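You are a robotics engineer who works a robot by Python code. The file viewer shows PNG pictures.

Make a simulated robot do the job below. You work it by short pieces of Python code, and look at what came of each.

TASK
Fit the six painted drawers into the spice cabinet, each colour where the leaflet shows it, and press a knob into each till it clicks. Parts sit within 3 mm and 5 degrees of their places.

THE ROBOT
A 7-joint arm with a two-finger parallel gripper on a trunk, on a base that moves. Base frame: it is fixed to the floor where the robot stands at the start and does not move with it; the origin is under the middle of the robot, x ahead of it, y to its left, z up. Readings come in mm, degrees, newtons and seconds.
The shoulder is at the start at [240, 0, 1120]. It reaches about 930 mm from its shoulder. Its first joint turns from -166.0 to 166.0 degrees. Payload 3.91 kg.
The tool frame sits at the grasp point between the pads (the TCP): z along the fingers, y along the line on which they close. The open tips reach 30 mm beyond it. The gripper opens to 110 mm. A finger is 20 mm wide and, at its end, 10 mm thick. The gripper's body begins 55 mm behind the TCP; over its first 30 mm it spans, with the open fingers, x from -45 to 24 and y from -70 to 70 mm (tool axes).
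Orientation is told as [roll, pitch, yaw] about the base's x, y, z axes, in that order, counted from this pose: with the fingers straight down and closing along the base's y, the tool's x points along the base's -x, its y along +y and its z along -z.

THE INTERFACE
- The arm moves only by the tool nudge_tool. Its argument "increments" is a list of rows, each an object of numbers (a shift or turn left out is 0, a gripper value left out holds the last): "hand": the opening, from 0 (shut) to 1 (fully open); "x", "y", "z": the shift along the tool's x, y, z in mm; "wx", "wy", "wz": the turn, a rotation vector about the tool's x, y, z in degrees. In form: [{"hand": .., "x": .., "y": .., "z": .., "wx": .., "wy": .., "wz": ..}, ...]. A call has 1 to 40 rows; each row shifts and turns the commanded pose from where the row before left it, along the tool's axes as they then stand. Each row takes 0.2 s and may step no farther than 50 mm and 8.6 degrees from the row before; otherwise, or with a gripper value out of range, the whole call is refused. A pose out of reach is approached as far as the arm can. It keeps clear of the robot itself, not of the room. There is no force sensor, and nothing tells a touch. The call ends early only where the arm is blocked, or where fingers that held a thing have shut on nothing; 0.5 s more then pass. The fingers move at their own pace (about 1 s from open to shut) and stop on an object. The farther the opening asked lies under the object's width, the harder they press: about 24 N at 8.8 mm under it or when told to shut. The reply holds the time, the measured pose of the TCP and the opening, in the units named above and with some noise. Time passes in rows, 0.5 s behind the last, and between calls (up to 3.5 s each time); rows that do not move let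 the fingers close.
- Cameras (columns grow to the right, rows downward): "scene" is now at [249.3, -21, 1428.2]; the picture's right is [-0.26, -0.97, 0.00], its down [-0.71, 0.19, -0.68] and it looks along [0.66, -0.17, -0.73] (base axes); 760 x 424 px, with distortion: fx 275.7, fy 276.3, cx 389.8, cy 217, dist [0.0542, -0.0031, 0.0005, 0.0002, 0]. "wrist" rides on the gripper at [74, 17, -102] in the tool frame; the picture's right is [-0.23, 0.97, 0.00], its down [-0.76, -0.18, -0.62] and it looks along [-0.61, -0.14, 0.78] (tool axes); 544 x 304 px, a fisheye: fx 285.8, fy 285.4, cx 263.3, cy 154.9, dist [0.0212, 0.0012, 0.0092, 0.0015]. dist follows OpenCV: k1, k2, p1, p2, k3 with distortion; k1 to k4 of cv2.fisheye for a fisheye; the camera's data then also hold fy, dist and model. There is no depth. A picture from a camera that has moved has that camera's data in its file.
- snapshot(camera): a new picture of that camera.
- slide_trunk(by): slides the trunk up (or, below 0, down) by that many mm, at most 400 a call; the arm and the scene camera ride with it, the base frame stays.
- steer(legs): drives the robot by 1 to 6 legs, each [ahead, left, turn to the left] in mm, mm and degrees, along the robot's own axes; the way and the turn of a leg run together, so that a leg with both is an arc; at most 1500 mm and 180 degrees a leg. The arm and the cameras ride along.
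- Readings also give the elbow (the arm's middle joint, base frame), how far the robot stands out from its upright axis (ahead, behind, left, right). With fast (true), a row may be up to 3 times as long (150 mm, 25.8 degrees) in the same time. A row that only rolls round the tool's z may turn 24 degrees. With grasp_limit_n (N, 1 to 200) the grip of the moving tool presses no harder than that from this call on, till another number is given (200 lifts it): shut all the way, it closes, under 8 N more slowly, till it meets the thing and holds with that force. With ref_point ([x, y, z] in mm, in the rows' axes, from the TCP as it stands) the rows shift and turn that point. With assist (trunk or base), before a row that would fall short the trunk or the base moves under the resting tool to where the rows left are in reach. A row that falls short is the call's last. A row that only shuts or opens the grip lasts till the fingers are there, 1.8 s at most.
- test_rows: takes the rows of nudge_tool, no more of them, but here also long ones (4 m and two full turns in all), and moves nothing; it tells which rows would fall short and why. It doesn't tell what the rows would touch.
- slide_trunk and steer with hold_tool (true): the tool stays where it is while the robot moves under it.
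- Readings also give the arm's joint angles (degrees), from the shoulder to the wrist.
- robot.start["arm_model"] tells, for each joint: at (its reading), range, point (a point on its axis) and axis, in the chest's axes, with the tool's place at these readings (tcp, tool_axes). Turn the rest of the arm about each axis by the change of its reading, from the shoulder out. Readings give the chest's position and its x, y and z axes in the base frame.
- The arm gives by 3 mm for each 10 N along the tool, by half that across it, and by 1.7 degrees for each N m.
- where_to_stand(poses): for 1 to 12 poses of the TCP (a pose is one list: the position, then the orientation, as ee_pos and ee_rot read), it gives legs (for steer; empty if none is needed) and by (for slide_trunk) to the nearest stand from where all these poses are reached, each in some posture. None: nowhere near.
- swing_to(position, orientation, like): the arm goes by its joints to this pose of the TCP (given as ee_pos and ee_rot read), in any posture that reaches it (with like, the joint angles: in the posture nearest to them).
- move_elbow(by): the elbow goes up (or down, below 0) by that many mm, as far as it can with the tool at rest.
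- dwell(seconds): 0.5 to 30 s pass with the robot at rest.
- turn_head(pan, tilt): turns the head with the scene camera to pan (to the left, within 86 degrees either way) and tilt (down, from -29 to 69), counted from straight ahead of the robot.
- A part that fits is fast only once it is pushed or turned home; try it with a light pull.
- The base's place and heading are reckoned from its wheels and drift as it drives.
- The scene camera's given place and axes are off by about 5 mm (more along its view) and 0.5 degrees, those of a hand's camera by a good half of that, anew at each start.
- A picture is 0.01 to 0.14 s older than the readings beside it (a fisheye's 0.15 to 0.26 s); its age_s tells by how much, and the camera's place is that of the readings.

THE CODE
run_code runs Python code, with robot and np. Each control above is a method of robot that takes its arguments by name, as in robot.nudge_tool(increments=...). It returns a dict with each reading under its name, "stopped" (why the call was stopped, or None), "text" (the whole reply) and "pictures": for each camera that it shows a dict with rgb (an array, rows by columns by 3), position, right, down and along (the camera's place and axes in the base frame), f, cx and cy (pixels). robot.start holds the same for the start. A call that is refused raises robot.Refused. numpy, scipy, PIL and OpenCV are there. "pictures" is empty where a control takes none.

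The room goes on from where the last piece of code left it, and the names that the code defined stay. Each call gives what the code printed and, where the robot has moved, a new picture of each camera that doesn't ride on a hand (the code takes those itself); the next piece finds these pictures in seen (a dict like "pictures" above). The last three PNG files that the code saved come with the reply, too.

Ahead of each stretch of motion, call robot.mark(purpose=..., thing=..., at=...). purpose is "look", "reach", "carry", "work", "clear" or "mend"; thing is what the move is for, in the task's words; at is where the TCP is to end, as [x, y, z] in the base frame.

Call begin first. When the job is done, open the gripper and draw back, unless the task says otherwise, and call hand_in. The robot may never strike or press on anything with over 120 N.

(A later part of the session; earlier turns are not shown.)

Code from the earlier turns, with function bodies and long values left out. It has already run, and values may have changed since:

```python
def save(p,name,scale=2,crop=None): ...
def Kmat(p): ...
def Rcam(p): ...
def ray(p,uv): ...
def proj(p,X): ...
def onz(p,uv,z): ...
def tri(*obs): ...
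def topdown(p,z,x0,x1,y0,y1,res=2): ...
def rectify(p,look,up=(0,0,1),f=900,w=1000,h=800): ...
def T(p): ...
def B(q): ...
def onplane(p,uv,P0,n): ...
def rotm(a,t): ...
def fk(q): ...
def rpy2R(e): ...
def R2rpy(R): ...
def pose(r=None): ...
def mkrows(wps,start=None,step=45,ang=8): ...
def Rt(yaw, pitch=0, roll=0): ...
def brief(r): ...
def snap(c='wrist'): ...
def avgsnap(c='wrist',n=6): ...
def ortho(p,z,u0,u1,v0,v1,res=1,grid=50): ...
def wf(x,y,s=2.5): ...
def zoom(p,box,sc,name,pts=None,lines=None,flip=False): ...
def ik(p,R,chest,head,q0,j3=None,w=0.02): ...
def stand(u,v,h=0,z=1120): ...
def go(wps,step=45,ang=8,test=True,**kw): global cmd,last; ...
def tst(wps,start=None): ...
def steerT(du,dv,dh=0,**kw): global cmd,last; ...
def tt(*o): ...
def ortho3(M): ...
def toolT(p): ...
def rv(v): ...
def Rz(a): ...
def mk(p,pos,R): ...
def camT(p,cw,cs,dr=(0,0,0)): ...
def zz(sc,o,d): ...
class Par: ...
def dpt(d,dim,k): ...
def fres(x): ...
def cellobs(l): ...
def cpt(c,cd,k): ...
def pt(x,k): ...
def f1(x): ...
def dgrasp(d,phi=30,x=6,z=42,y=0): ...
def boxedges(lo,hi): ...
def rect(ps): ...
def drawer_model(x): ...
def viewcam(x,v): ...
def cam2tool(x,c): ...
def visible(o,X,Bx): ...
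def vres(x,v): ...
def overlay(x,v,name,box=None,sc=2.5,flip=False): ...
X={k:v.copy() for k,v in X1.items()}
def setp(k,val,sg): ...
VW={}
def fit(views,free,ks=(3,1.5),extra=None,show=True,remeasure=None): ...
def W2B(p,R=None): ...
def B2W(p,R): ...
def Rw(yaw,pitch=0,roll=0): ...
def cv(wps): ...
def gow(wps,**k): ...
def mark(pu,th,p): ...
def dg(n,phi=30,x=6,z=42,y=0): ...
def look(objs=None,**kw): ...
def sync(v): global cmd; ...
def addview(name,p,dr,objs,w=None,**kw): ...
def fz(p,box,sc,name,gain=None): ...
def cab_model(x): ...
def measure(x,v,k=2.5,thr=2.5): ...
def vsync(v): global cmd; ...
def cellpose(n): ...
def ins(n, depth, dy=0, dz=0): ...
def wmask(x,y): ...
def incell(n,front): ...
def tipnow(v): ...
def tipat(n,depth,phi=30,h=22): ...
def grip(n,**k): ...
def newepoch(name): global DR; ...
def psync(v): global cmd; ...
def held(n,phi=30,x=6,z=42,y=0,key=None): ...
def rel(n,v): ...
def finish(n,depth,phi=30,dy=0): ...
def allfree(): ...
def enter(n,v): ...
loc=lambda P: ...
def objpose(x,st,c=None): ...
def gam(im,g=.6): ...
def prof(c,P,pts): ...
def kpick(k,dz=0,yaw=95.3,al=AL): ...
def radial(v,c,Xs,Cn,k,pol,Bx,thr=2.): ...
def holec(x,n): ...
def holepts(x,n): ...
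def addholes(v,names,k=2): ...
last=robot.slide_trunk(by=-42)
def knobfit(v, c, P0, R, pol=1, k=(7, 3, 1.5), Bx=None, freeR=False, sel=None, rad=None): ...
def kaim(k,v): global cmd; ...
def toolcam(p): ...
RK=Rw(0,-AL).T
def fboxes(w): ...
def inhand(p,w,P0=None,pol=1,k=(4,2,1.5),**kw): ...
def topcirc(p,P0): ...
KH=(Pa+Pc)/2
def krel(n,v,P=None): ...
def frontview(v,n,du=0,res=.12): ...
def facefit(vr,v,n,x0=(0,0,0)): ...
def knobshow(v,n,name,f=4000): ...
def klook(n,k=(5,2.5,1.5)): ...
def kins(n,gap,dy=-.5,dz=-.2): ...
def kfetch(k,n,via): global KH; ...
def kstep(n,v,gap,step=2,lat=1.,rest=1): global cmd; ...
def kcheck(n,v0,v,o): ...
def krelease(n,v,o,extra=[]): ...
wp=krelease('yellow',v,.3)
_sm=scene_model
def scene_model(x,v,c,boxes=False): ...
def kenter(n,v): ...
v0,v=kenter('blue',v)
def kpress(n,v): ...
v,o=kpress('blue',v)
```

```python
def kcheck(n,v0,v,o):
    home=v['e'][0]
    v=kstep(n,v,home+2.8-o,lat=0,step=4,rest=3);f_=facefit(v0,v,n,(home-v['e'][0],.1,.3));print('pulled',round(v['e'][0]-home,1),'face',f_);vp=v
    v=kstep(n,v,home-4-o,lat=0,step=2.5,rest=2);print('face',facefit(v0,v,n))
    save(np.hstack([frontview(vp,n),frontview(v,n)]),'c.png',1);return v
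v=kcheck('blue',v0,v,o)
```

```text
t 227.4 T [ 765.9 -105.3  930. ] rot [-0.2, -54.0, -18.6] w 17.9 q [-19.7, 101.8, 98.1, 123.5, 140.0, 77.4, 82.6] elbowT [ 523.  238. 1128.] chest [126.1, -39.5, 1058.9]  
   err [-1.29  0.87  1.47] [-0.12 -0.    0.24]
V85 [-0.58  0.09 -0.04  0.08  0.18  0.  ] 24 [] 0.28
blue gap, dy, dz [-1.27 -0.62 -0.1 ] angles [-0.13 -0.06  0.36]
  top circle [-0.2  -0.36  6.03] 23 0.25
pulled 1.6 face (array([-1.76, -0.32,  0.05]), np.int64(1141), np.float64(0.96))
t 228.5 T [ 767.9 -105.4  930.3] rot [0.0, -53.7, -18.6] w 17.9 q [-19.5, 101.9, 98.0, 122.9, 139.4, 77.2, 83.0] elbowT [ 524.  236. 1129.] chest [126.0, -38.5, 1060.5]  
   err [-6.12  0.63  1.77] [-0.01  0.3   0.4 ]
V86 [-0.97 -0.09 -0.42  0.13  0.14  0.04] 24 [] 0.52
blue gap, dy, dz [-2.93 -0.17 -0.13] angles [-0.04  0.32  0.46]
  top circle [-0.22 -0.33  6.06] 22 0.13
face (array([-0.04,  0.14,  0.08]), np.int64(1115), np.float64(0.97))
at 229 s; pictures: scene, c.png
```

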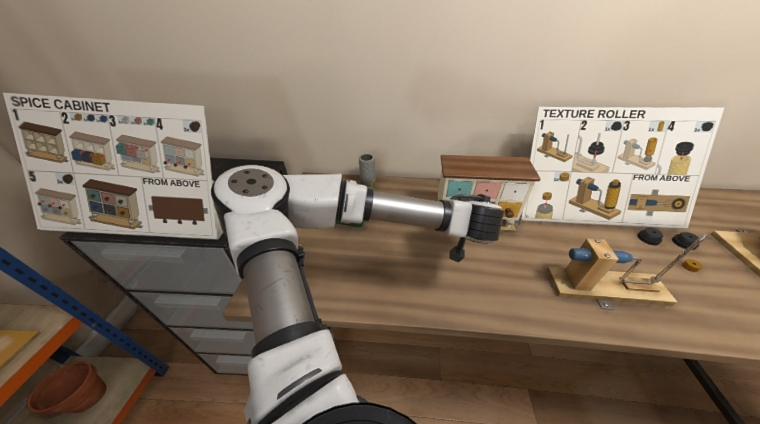

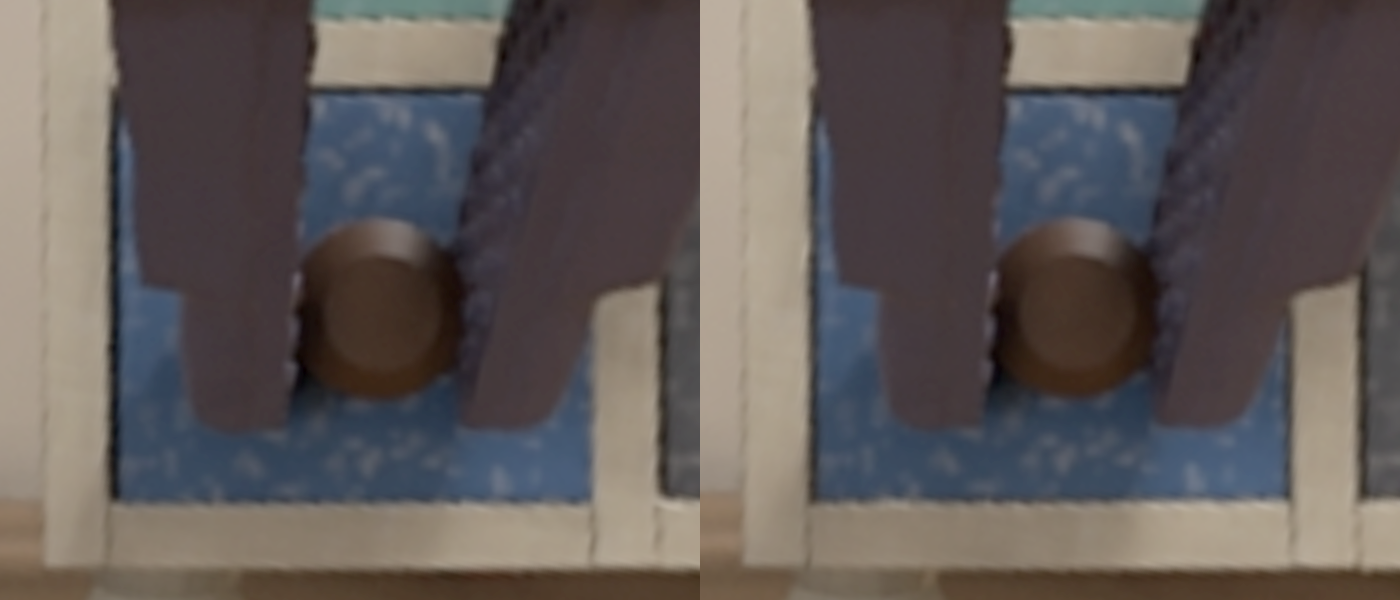

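```python
def kfetch(k,n,via,yaw=95.3):
    global KH
    p1,R1=kpick(k,32,yaw);mark('reach','knob',kpick(k,0,yaw)[0])
    gow(via+[([675,160,975],Rw(55,-5)),(p1+[3,-7,10],R1),(p1,R1,{'step':7}),(p1,R1),(p1,R1)],ang=8.5)
    v=look(['cab']);off=kaim(k,v)
    p1,R1=kpick(k,0,yaw);p1=p1-off
    gow([(p1+[0,0,18],R1),(p1,R1,{'step':7}),(p1,R1),(p1,R1)])
    Ka=avgsnap(n=4);Pa,ra,_=inhand(Ka,30,freeR=True);topcirc(Ka,Pa)
    assert abs(Pa[1]+.25)<1.2 and abs(Pa[0])<2
    gow([(p1,R1,{'hand':0})]);assert 16.5<last['grip_width']<19.5
    KH=np.array([Pa[0],-.24,Pa[2]])
    mark('carry','knob for the %s drawer'%n,kins(n,-2)[0])
    p2,R2=kins(n,15)
    gow([(p1+[0,0,14],R1,{'step':7}),(p1+[0,0,45],R1,{'step':20}),([670,130,p2[2]/2+510],Rw(48,10)),(p2+[-25,80,15],Rw(5,50)),(p2+[-2,11,1],R2),(p2,R2,{'step':6}),(p2,R2),(p2,R2)],ang=8.5)
    v=klook(n);tc=topcirc(v['p'],KH);inhand(v['p'],18.8,KH,rad=9.5,k=(2,1.5),pol=0)
    KH=KH+RK[:,0]*tc[0]+RK[:,1]*tc[1]*.7;krel(n,v);overlay(X,v,'a.png',flip=True)
    return v
v=kfetch('FL','white',krelease('blue',v,o))
```

```text
t 233.6 T [583.4 344.8 923.2] rot [0.3, 36.2, 76.4] w 29.5 q [-76.6, 81.9, 78.0, 92.5, 61.0, 99.4, 82.0] elbowT [ 223.  396. 1018.] chest [125.8, -38.8, 1060.8]  
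   err [-1.64 -0.61 -1.4 ] [-0.22  0.22  0.1 ]
V87 cam-cmd [-0.14 -0.12 -0.6 ] [-0.12  0.07  0.25]
FL [589.98 331.35 874.4 ] r 9.4 24 0.14
t 234.9 T [582.7 349.2 892.7] rot [0.2, 36.1, 76.3] w 29.5 q [-77.1, 79.6, 80.2, 92.4, 63.6, 98.2, 83.9] elbowT [ 221.  395. 1004.] chest [125.8, -38.8, 1060.8]  
   err [-1.07  1.35 -0.57] [-0.12  0.15  0.06]
in hand [ 0.34 -0.57 22.75] r 9.43 22 0.36
  top circle [ 0.1  -0.01  5.99] 24 0.17
t 235.7 T [582.7 349.2 892.7] rot [0.2, 36.1, 76.3] w 17.7 q [-77.1, 79.6, 80.3, 92.4, 63.6, 98.2, 84.0] elbowT [ 221.  395. 1004.] chest [125.8, -38.8, 1060.8]  
   err [-0.97  1.38 -0.57] [-0.12  0.15  0.06]
t 240.8 T [ 752.4 -236.3  991.8] rot [-0.5, -54.0, -18.5] w 17.7 q [0.5, 108.1, 94.3, 112.6, 128.9, 85.5, 79.7] elbowT [ 563.  118. 1171.] chest [127.1, -39.4, 1059.7]  
   err [-0.86  1.37  3.55] [-0.29 -0.01  0.09]
V88 [ 1.29  0.52 -0.62 -0.02  0.03  0.08] 38 ['pink', 'green'] 0.31
  top circle [-0.16  0.25  5.95] 23 0.22
in hand [ 0.4  -0.05 22.79] r 9.47 14 0.22
white gap, dy, dz [14.58 -0.06  1.37] angles [-0.25 -0.06  0.04]
at 241 s; pictures: scene, a.png
```

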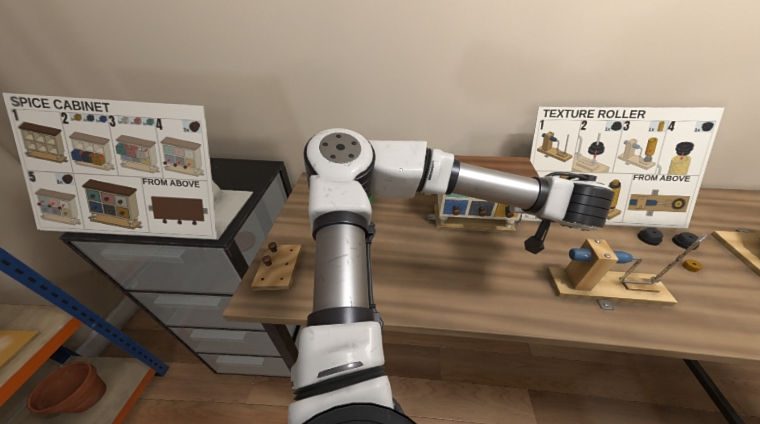

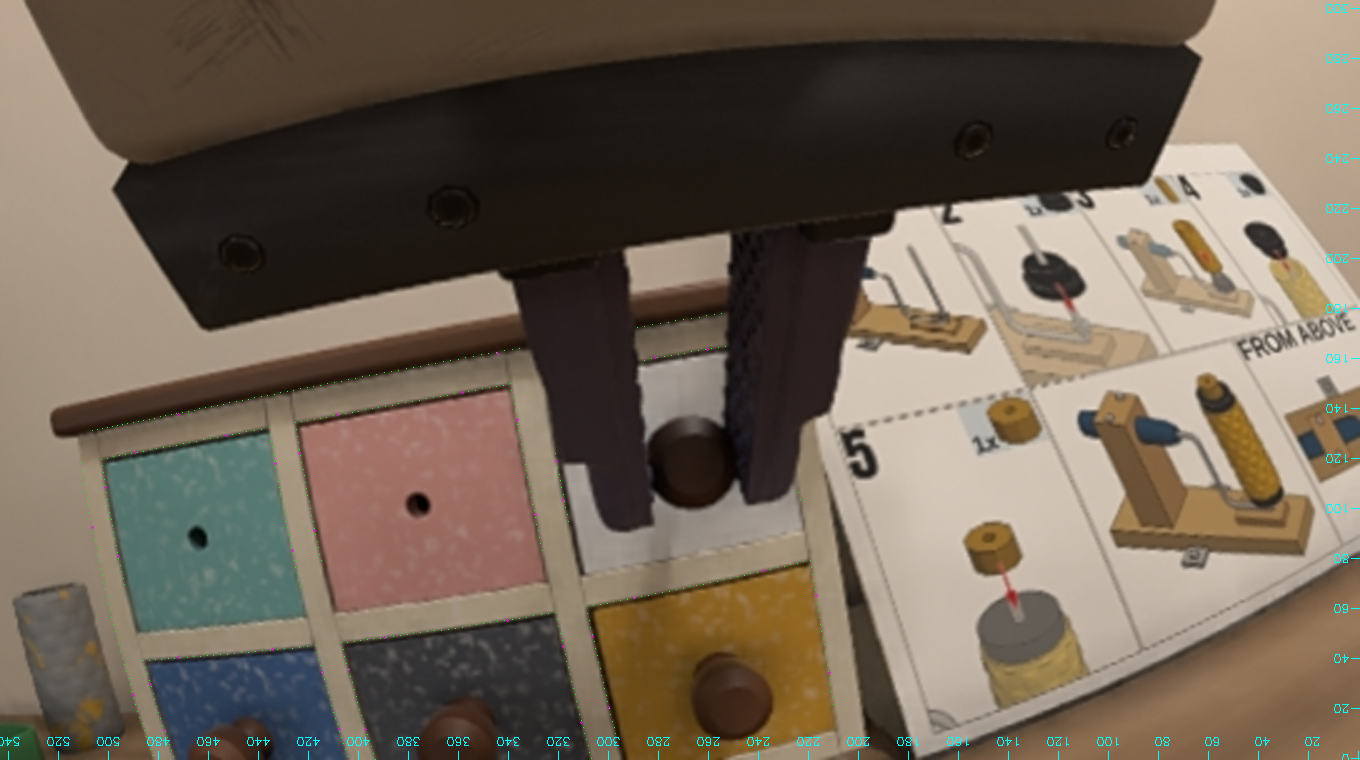

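```python
v0=v=kstep('white',v,11.5,lat=.9,rest=2)
if abs(v['e'][1]+.5)<.9 and abs(v['e'][2]+.2)<.9: v=kstep('white',v,5,lat=.6,rest=2)
```

```text
t 241.7 T [ 755.6 -237.9  989.5] rot [-0.5, -54.0, -18.5] w 17.7 q [0.7, 107.9, 94.7, 112.1, 129.2, 85.1, 79.8] elbowT [ 564.  116. 1167.] chest [127.1, -39.6, 1059.7]  
   err [-1.22 -0.14  1.09] [-0.29 -0.01  0.09]
V89 [-0.21 -0.17 -0.33 -0.05  0.03  0.1 ] 38 ['pink', 'green'] 0.4
white gap, dy, dz [11.54  0.12 -1.36] angles [-0.27  0.02  0.19]
  top circle [0.01 0.06 5.94] 22 0.16
at 242 s; pictures: scene
```

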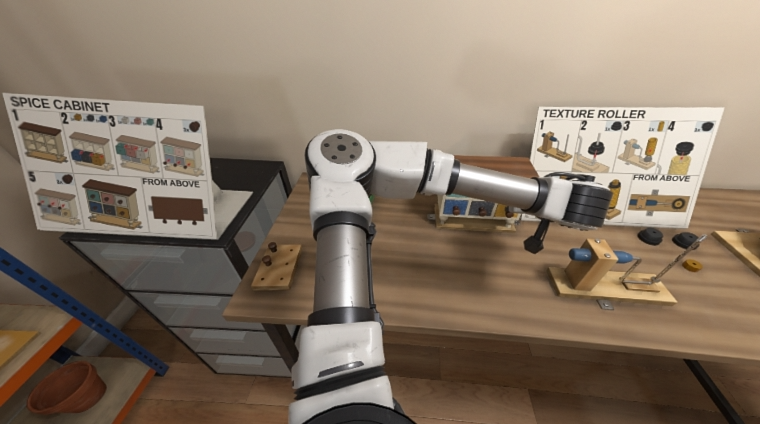

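```python
v=kstep('white',v,10,lat=.6,rest=2)
if abs(v['e'][1]+.4)<.8 and abs(v['e'][2]+.2)<.8: v=kstep('white',v,5,lat=.4,rest=2)
```

```text
t 242.4 T [ 758.1 -237.2  988. ] rot [-0.5, -54.1, -18.4] w 17.7 q [0.7, 107.9, 94.7, 111.9, 129.2, 85.0, 80.0] elbowT [ 562.  118. 1168.] chest [127.1, -39.6, 1059.7]  
   err [-0.21  0.53 -0.41] [-0.29 -0.11  0.19]
V90 [-0.15 -0.24 -0.56  0.01  0.09  0.14] 40 ['pink', 'green'] 0.42
white gap, dy, dz [10.04  0.31 -0.54] angles [-0.3   0.01  0.16]
  top circle [0.01 0.1  5.94] 22 0.19
t 243.5 T [ 760.5 -237.4  989.5] rot [-0.4, -54.0, -18.4] w 17.7 q [1.0, 107.8, 94.9, 110.9, 129.1, 84.7, 80.4] elbowT [ 563.  116. 1167.] chest [126.9, -39.4, 1059.7]  
   err [-2.8   0.27  1.09] [-0.24 -0.    0.28]
V91 [ 0.3   0.89 -0.1  -0.05  0.11  0.03] 40 ['pink', 'green'] 0.37
white gap, dy, dz [ 5.7  -0.6  -1.02] angles [-0.22  0.08  0.33]
  top circle [-0.2   0.06  5.95] 22 0.2
at 244 s; pictures: scene
```

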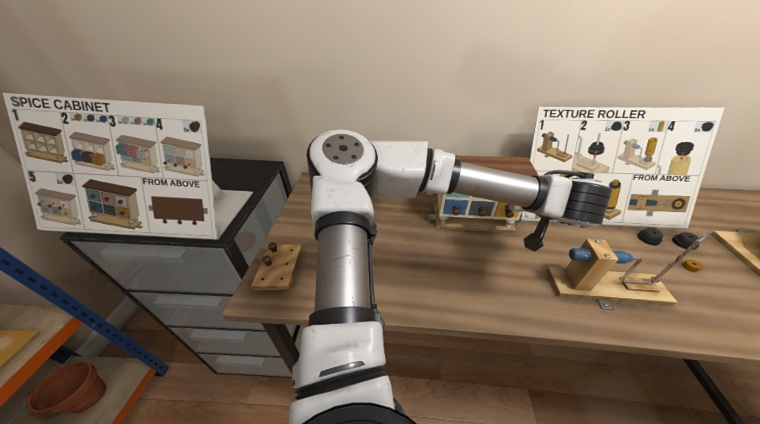

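```python
def kpress(n,v,to=-7):
    o=v['e'][0]-5;assert o<2.5
    mark('work','knob in the %s drawer'%n,kins(n,-1)[0])
    v=kstep(n,v,-o,lat=.7,step=2.4,rest=1);assert v['e'][0]<4.8
    v=kstep(n,v,to-o,lat=0,step=2.2,rest=2);print('give',v['e'][0]-to);return v,o
v,o=kpress('white',v)
```

```text
t 244.4 T [ 764.5 -237.   988.8] rot [-0.4, -53.5, -18.6] w 17.7 q [1.0, 107.8, 94.8, 110.2, 128.6, 84.2, 81.1] elbowT [ 565.  117. 1167.] chest [126.7, -39.4, 1059.8]  
   err [-4.52  0.66  0.39] [-0.25  0.5   0.08]
V92 [ 0.71  0.62 -0.58  0.    0.1   0.03] 40 ['pink', 'green'] 0.35
white gap, dy, dz [ 3.44 -0.65 -0.81] angles [-0.13  0.37  0.24]
  top circle [-0.2   0.03  5.97] 23 0.44
t 245.7 T [ 768.7 -237.8  990.4] rot [-0.2, -53.4, -18.6] w 17.7 q [1.2, 107.8, 94.9, 109.3, 128.4, 83.7, 81.8] elbowT [ 563.  115. 1168.] chest [126.5, -39.4, 1060.5]  
   err [-7.29 -0.25  1.99] [-0.13  0.6   0.24]
V93 [-0.3   0.68 -0.01 -0.09  0.16 -0.03] 40 ['pink', 'green'] 0.44
white gap, dy, dz [-1.5  -0.88 -0.04] angles [-0.1   0.67  0.26]
  top circle [-0.   -0.14  6.02] 23 0.18
give 5.49840940368165
at 246 s; pictures: scene
```

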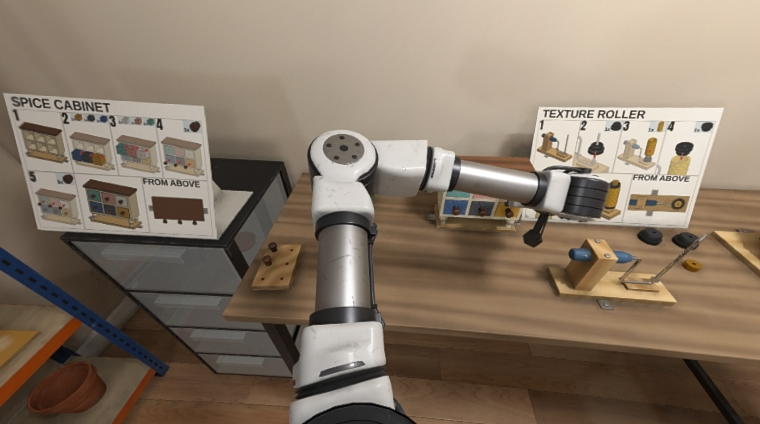

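```python
v=kcheck('white',v0,v,o)
v=kfetch('ML','pink',krelease('white',v,o)+[([738,-170,1005],Rw(3,42))])
```

```text
t 247.0 T [ 767.  -236.9  990. ] rot [-0.4, -54.0, -18.5] w 17.7 q [1.0, 107.9, 95.0, 110.2, 129.1, 84.0, 80.9] elbowT [ 562.  117. 1169.] chest [126.2, -38.5, 1059.7]  
   err [-0.69  0.74  1.59] [-0.24 -0.    0.18]
V94 [-0.22 -0.69 -0.7  -0.02  0.04  0.02] 38 ['pink', 'green'] 0.32
white gap, dy, dz [ 0.9  -0.88  0.31] angles [-0.28 -0.03  0.12]
  top circle [-0.   -0.1   6.01] 23 0.27
pulled 2.4 face (array([-0.16,  0.17,  0.84]), np.int64(912), np.float64(0.36))
t 248.1 T [ 768.3 -237.8  990.8] rot [-0.2, -53.7, -18.5] w 17.7 q [1.2, 107.8, 95.1, 109.4, 128.6, 83.8, 81.5] elbowT [ 564.  113. 1166.] chest [126.1, -38.6, 1058.8]  
   err [-6.21 -0.27  2.39] [-0.12  0.3   0.34]
V95 [ 0.38 -0.67 -0.45 -0.05  0.09  0.01] 40 ['pink', 'green'] 0.43
white gap, dy, dz [-1.22 -0.84 -0.  ] angles [-0.09  0.41  0.31]
  top circle [ 0.   -0.1   6.01] 23 0.29
face (array([1.5 , 0.22, 0.21]), np.int64(904), np.float64(0.36))
t 253.8 T [624.3 350.5 922.2] rot [0.1, 36.2, 76.5] w 29.7 q [-70.4, 83.9, 79.2, 84.9, 60.5, 98.2, 83.8] elbowT [ 264.  398. 1032.] chest [126.4, -39.2, 1060.1]  
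   err [-2.7   0.32 -2.4 ] [-0.21  0.06  0.32]
V96 cam-cmd [-2.43 -0.3  -2.61] [-0.21  0.1   0.34]
ML [631.34 333.5  874.4 ] r 9.36 24 0.15
t 255.1 T [625.1 349.3 892.2] rot [0.1, 36.2, 76.5] w 29.7 q [-70.6, 81.6, 81.2, 85.3, 62.8, 96.5, 85.1] elbowT [ 262.  397. 1014.] chest [126.4, -39.2, 1060.1]  
   err [-2.22 -1.34 -2.08] [-0.21  0.06  0.32]
in hand [-0.99  0.44 21.78] r 10.27 12 0.75
  top circle [1.48 0.15 6.03] 23 0.17
t 256.1 T [625.  349.3 892.2] rot [0.1, 36.2, 76.5] w 17.7 q [-70.6, 81.6, 81.2, 85.3, 62.8, 96.5, 85.1] elbowT [ 262.  397. 1014.] chest [126.4, -39.2, 1060.1]  
   err [-2.31 -1.37 -2.08] [-0.21  0.06  0.32]
t 261.4 T [ 751.3 -171.9  988.3] rot [-0.3, -54.2, -18.3] w 17.7 q [-10.3, 107.9, 92.7, 120.0, 130.4, 83.1, 81.0] elbowT [ 539.  180. 1168.] chest [126.4, -39.3, 1059.8]  
   err [-1.03 -0.05  1.67] [-0.17 -0.2   0.46]
V97 [-0.04 -0.41  0.74  0.07  0.12  0.07] 40 ['green'] 0.37
  top circle [ 1.49 -0.02  5.99] 23 0.18
in hand [-0.97  2.23 21.8 ] r 9.5 7 0.73
pink gap, dy, dz [14.38 -0.17  2.27] angles [-0.15 -0.12  0.44]
at 261 s; pictures: scene, c.png, a.png
```

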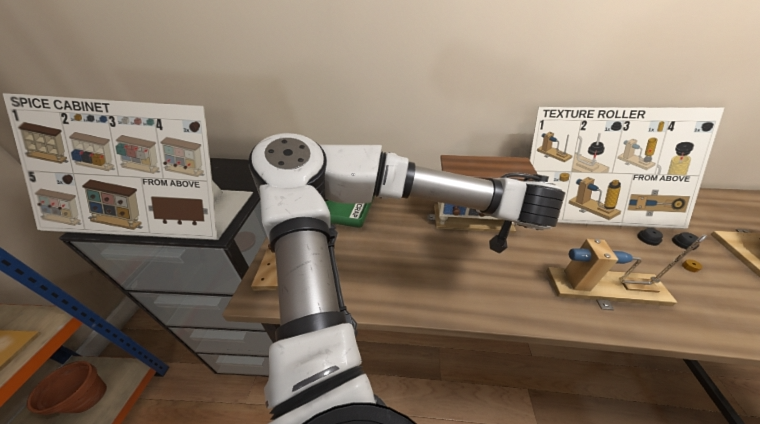

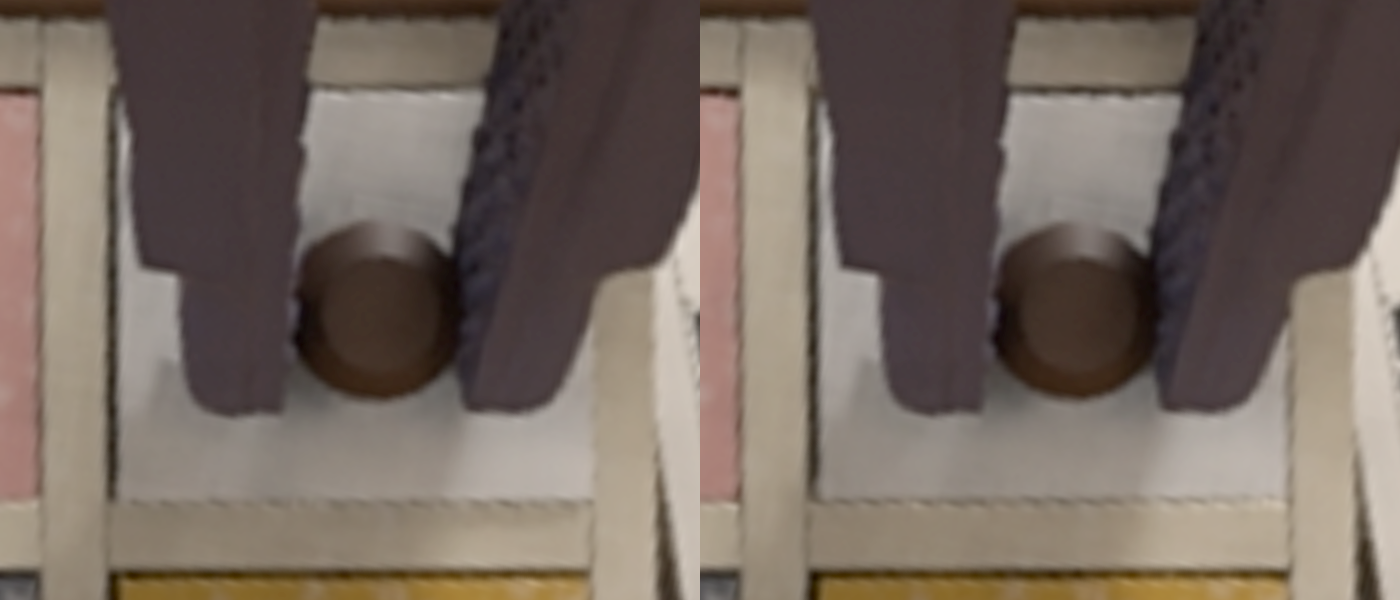

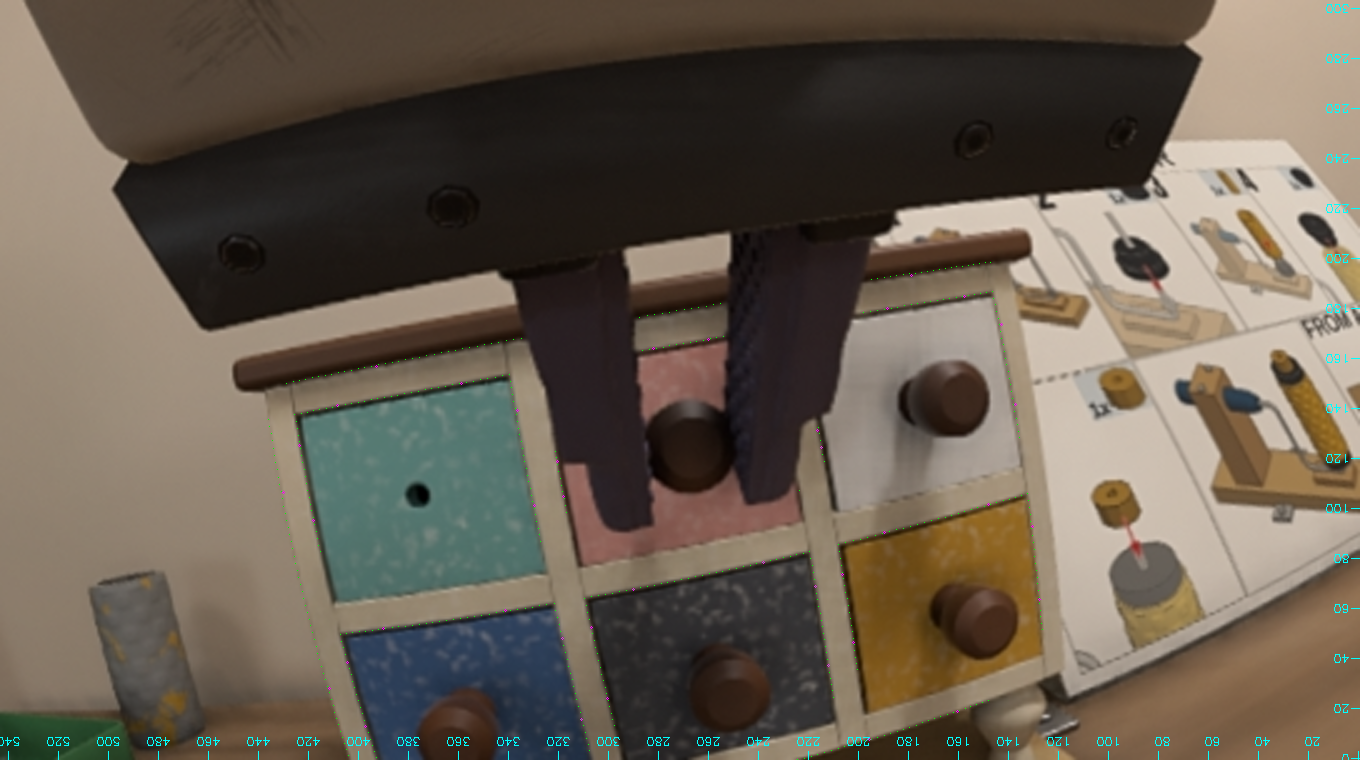

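```python
topcirc(v['p'],KH); inhand(v['p'],18.8,KH,rad=9.5,pol=0)
mark('carry','knob for the pink drawer',kins('pink',-2)[0])
v0=v=kstep('pink',v,11.5,lat=.75,rest=2)
overlay(X,v,'a.png',flip=True)
```

```text
top circle [-0.01 -0.02  5.99] 23 0.19
in hand [-2.2  -0.26 20.9 ] r 9.44 14 0.16
t 262.5 T [ 754.7 -172.7  985.8] rot [-0.3, -54.0, -18.3] w 17.7 q [-10.0, 107.6, 93.2, 119.3, 130.7, 82.7, 81.2] elbowT [ 544.  179. 1168.] chest [126.4, -39.2, 1059.8]  
   err [-1.16 -0.93  0.66] [-0.18 -0.    0.46]
V98 [ 0.96  0.05 -0.2   0.13  0.08  0.07] 40 ['green'] 0.36
pink gap, dy, dz [10.42 -1.02 -0.49] angles [-0.16 -0.02  0.51]
  top circle [-0.02 -0.05  6.02] 23 0.19
at 263 s; pictures: scene, a.png
```

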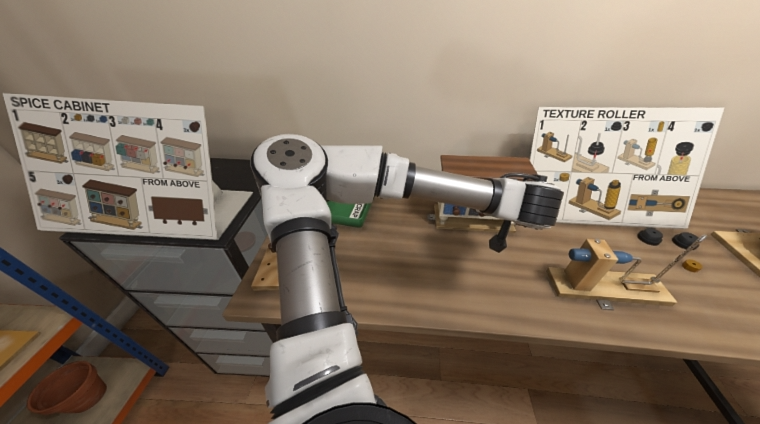

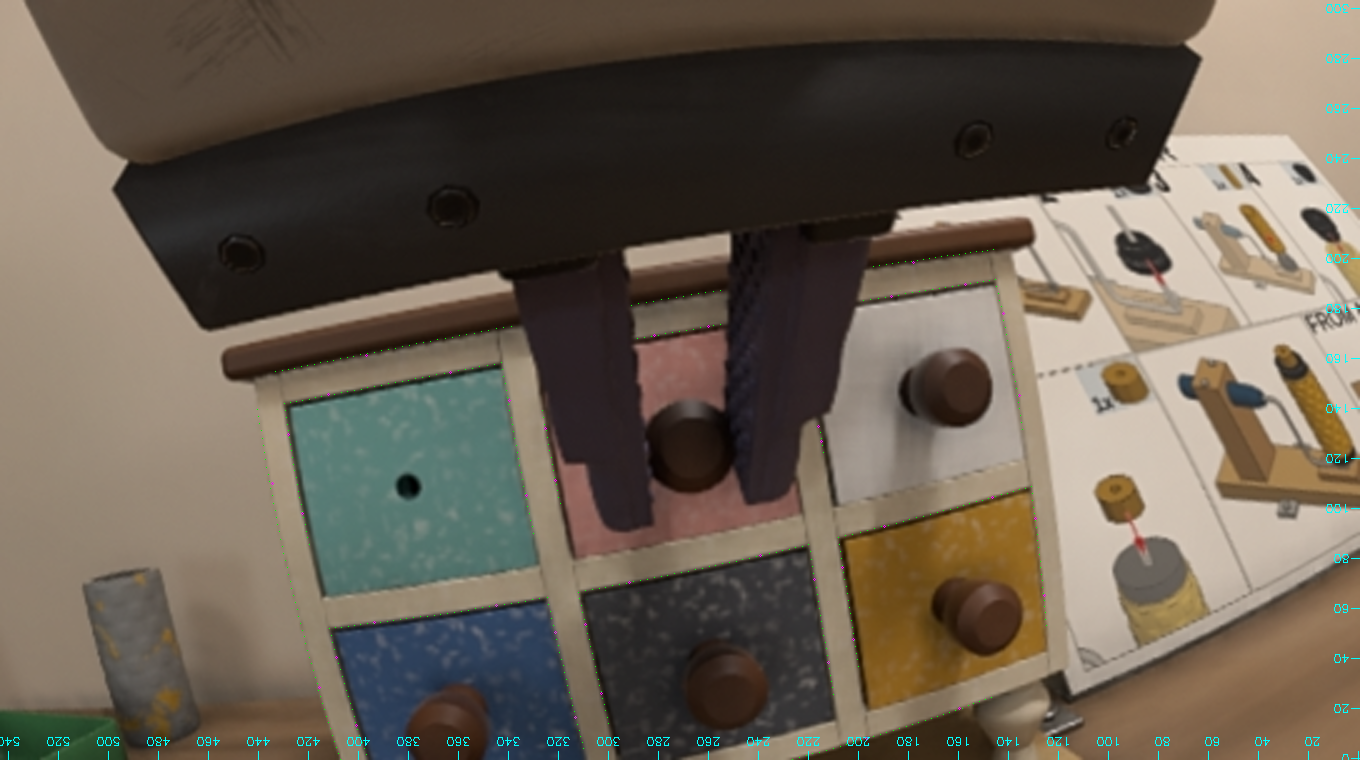

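```python
v=kstep('pink',v,5,lat=.5,rest=2)
if v['e'][0]<6.5 and abs(v['e'][1]+.4)<1.2 and abs(v['e'][2]+.2)<1.2:
    v,o=kpress('pink',v)
overlay(X,v,'a.png',flip=True)
```

```text
t 263.8 T [ 761.2 -172.4  985.2] rot [-0.3, -54.0, -18.3] w 17.7 q [-9.9, 107.5, 93.4, 118.5, 130.8, 82.1, 81.7] elbowT [ 546.  178. 1164.] chest [126.3, -39.2, 1059.8]  
   err [-1.15 -0.8   0.06] [-0.18 -0.    0.46]
V99 [-0.19  0.26  0.7   0.09  0.16  0.08] 40 ['green'] 0.33
pink gap, dy, dz [ 6.06 -1.48 -1.16] angles [-0.17  0.01  0.43]
  top circle [-0.18 -0.05  5.98] 23 0.25
t 264.9 T [ 764.3 -171.5  986.9] rot [-0.3, -53.6, -18.4] w 17.7 q [-9.8, 107.5, 93.4, 117.6, 130.3, 81.6, 82.4] elbowT [ 542.  181. 1168.] chest [125.9, -39.0, 1059.9]  
   err [-4.16  0.11  1.76] [-0.18  0.4   0.36]
V100 [ 0.75 -0.12 -0.39  0.09  0.16 -0.02] 42 ['green'] 0.32
pink gap, dy, dz [ 2.42 -1.18 -0.41] angles [-0.15  0.43  0.48]
  top circle [-0.07  0.02  6.  ] 23 0.17
t 266.2 T [ 768.2 -171.   986.5] rot [-0.2, -53.6, -18.4] w 17.7 q [-9.7, 107.4, 93.5, 116.8, 130.2, 81.1, 83.0] elbowT [ 544.  176. 1166.] chest [125.5, -38.9, 1060.8]  
   err [-7.18  0.48  1.36] [-0.13  0.4   0.44]
V101 [ 0.35 -0.3   0.95  0.08  0.06 -0.02] 42 ['green'] 0.3
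pink gap, dy, dz [-2.08 -0.94 -0.23] angles [-0.12  0.41  0.44]
  top circle [-0.03  0.15  6.01] 23 0.23
give 4.923769925349903
at 266 s; pictures: scene, a.png
```

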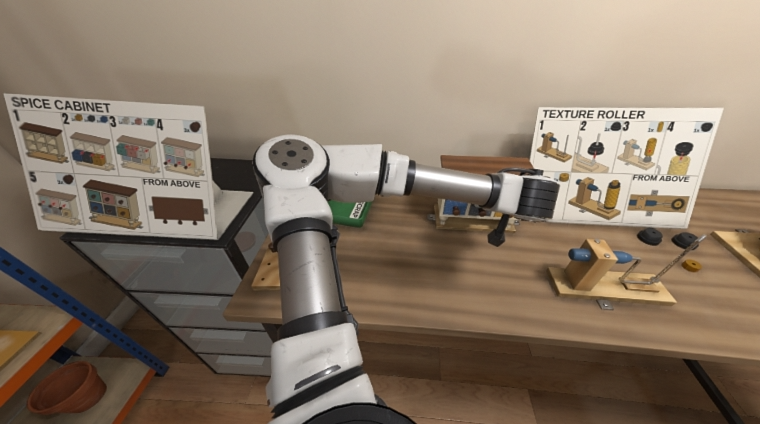

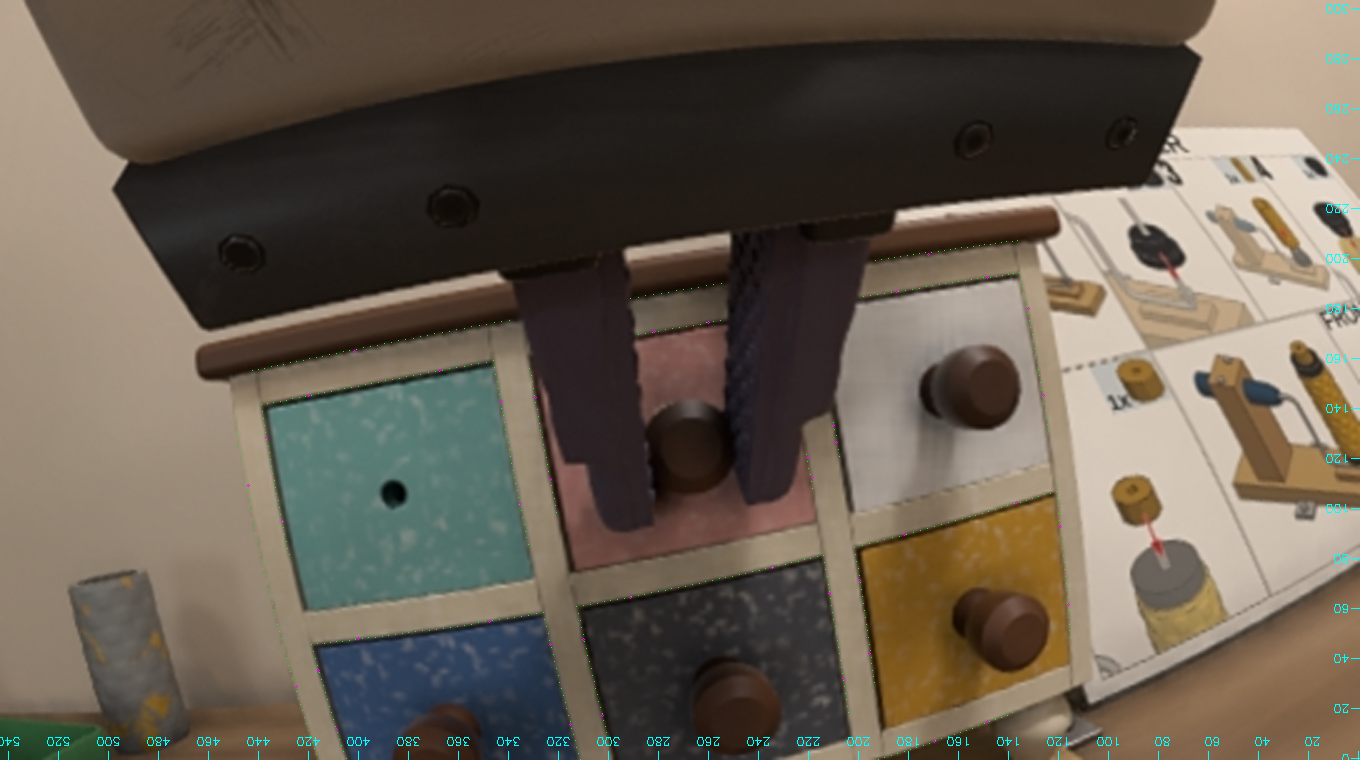

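```python
v=kcheck('pink',v0,v,o)
```

```text
t 267.3 T [ 767.2 -170.8  985.1] rot [-0.3, -54.1, -18.2] w 17.7 q [-9.9, 106.7, 93.2, 117.5, 131.3, 81.9, 82.8] elbowT [ 546.  178. 1162.] chest [126.0, -39.1, 1061.8]  
   err [-0.48  0.76 -0.04] [-0.17 -0.1   0.56]
V102 [ 0.51  0.3  -0.09  0.19  0.13  0.08] 42 ['green'] 0.38
pink gap, dy, dz [-0.97 -0.66 -0.28] angles [-0.17 -0.05  0.53]
  top circle [-0.03  0.11  6.04] 23 0.24
pulled 1.1 face (array([-0.69, -0.2 ,  0.06]), np.int64(927), np.float64(0.72))
t 268.4 T [ 768.2 -170.6  986.6] rot [-0.2, -53.8, -18.4] w 17.7 q [-9.9, 106.7, 93.2, 117.0, 130.8, 81.6, 83.3] elbowT [ 546.  178. 1162.] chest [126.6, -38.5, 1060.5]  
   err [-6.3   0.91  1.46] [-0.12  0.2   0.44]
V103 [ 0.99 -0.19 -0.14  0.15  0.11  0.12] 42 ['green'] 0.37
pink gap, dy, dz [-2.13  0.05 -0.3 ] angles [-0.07  0.27  0.52]
  top circle [-0.05  0.08  6.05] 23 0.18
face (array([0.15, 0.6 , 0.09]), np.int64(877), np.float64(0.75))
at 268 s; pictures: scene, c.png
```

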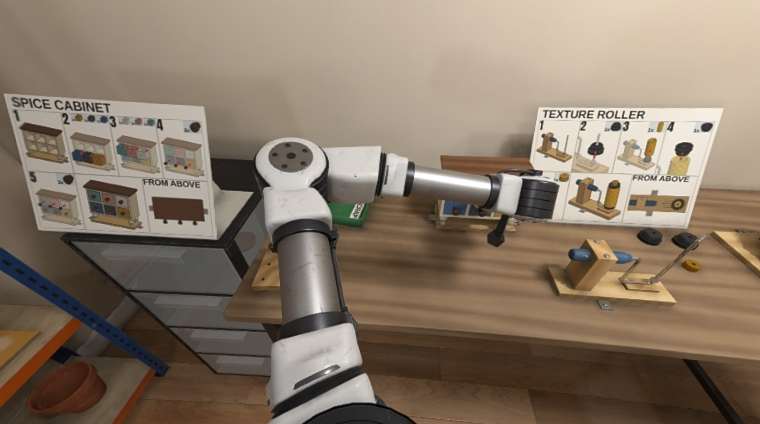

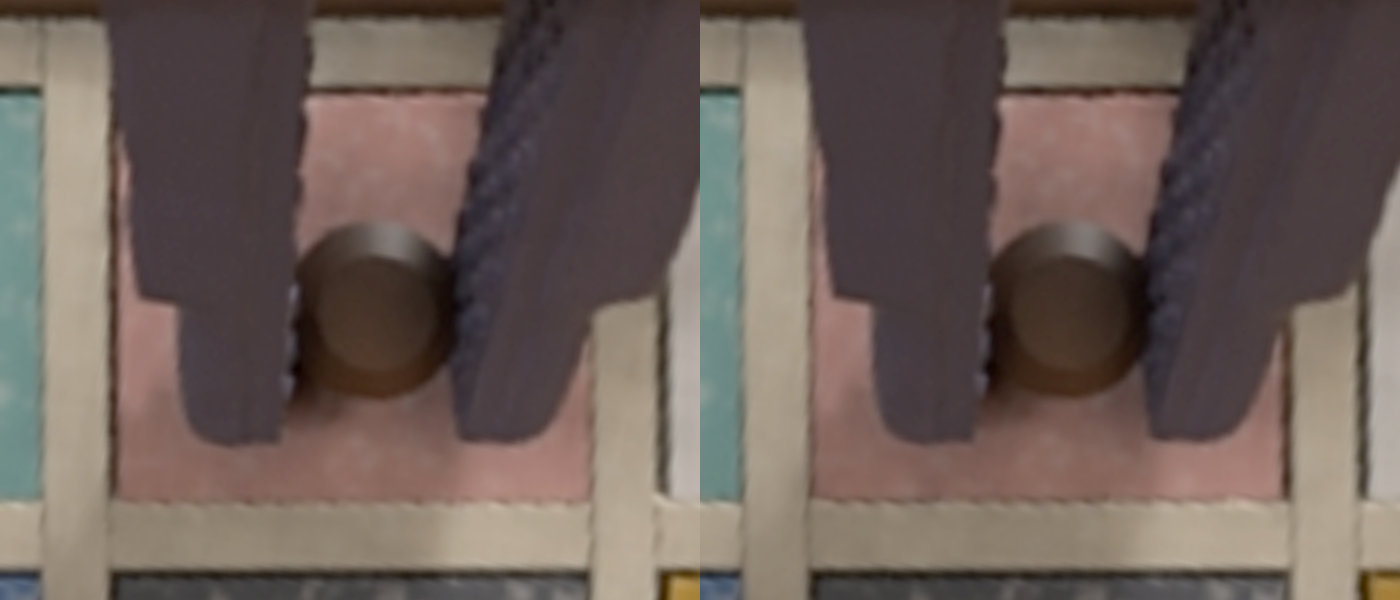

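```python
v=kfetch('BL','green',krelease('pink',v,o),yaw=110)
```

```text
t 273.9 T [662.6 352.7 923.9] rot [0.1, 36.3, 91.0] w 29.4 q [-68.9, 83.3, 78.3, 84.2, 63.1, 90.1, 71.4] elbowT [ 272.  398. 1027.] chest [126.0, -37.9, 1060.7]  
   err [-3.05 -0.75 -0.7 ] [-0.31 -0.03  0.12]
V104 cam-cmd [-1.52 -0.67 -2.94] [-0.34  0.1   0.25]
BL [673.76 337.28 874.4 ] r 9.4 24 0.13
t 275.2 T [663.  353.4 892.2] rot [0.0, 36.3, 91.0] w 29.4 q [-69.2, 80.9, 80.3, 84.3, 65.2, 88.4, 72.9] elbowT [ 267.  395. 1010.] chest [126.1, -37.9, 1060.7]  
   err [-2.52 -1.11 -1.62] [-0.28 -0.11  0.18]
in hand [-1.09 -0.07 21.71] r 9.4 19 0.17
  top circle [0.18 0.16 6.05] 23 0.29
t 276.0 T [663.  353.4 892.3] rot [0.0, 36.2, 91.0] w 17.4 q [-69.2, 80.9, 80.3, 84.3, 65.2, 88.4, 72.9] elbowT [ 267.  395. 1010.] chest [126.1, -37.9, 1060.7]  
   err [-2.52 -1.11 -1.52] [-0.19 -0.07  0.18]
t 281.5 T [ 750.5 -108.1  988. ] rot [-0.2, -54.1, -18.5] w 17.4 q [-21.5, 108.0, 91.3, 125.7, 131.2, 78.5, 83.9] elbowT [ 510.  237. 1170.] chest [126.1, -37.9, 1060.2]  
   err [-0.97 -1.76  1.4 ] [-0.12 -0.1   0.34]
V105 [-0.46 -0.84 -0.53  0.11  0.05 -0.02] 40 [] 0.45
  top circle [0.04 0.17 6.  ] 23 0.26
in hand [-1.19 -0.16 21.64] r 9.48 14 0.18
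green gap, dy, dz [15.22 -2.52  0.25] angles [-0.17  0.02  0.26]
at 282 s; pictures: scene, a.png
```

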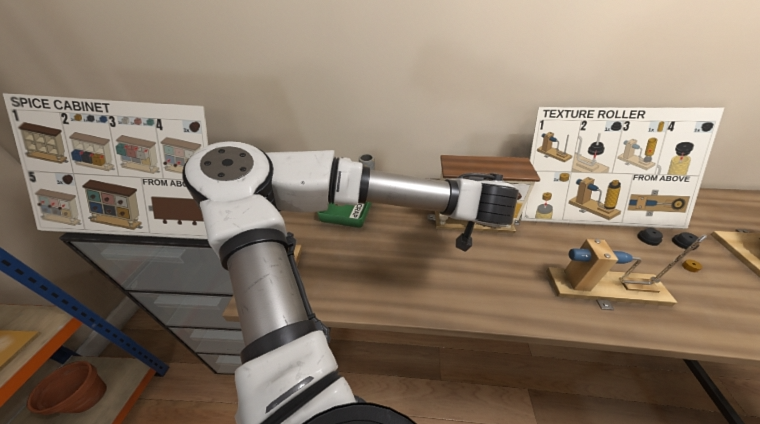

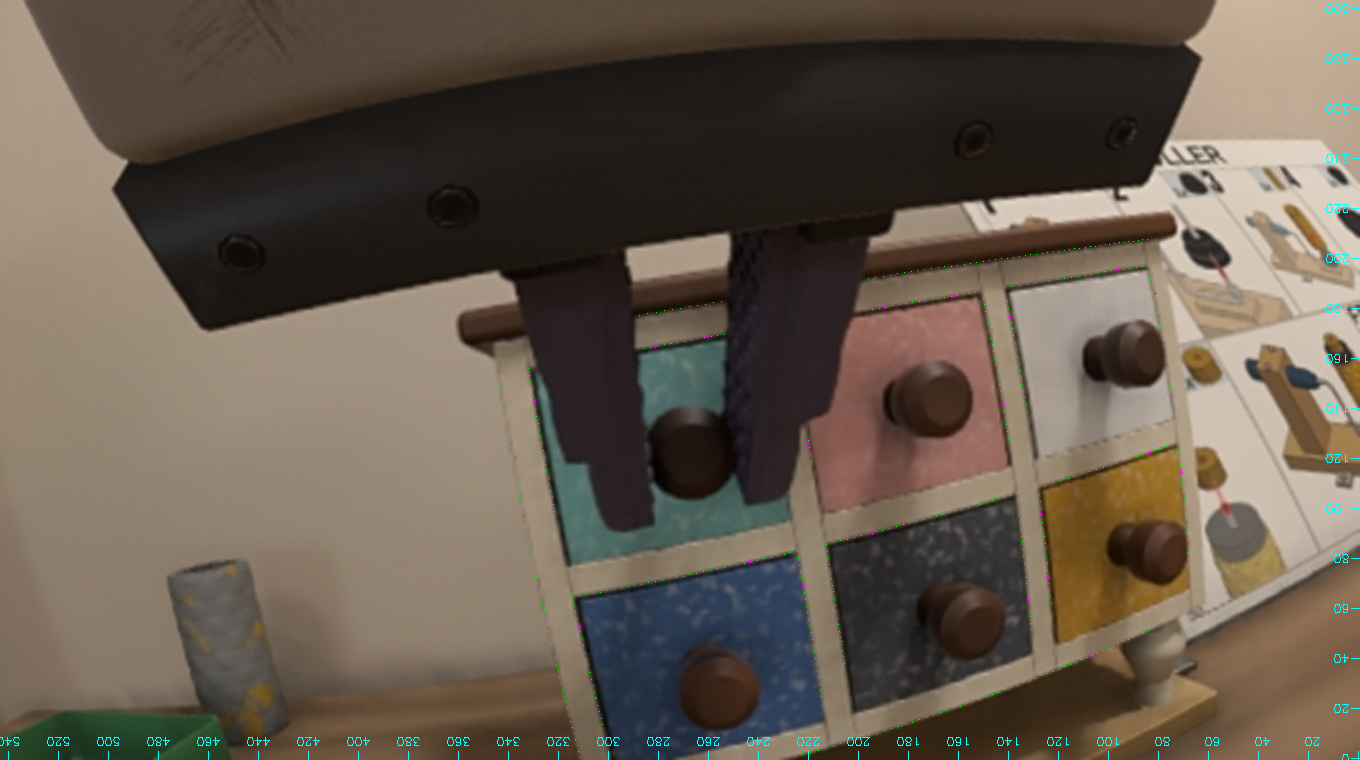

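```python
vA=v
v0=v=kstep('green',v,11.5,lat=.8,rest=2)
knobshow(v,'white','k1.png');knobshow(v,'pink','k2.png');knobshow(v,'dark','k3.png')
```

```text
t 282.4 T [ 754.  -106.5  986.5] rot [-0.2, -54.1, -18.5] w 17.4 q [-21.8, 107.9, 91.4, 125.3, 131.2, 78.0, 84.4] elbowT [ 506.  238. 1170.] chest [126.1, -37.9, 1060.3]  
   err [-0.9  -0.09 -0.05] [-0.12 -0.1   0.34]
V106 [-0.01  0.21  0.36  0.05  0.17  0.07] 40 [] 0.44
green gap, dy, dz [11.92  0.36  0.27] angles [-0.13 -0.02  0.41]
  top circle [0.03 0.1  5.99] 23 0.2
at 282 s; pictures: scene, k1.png, k2.png, k3.png
```

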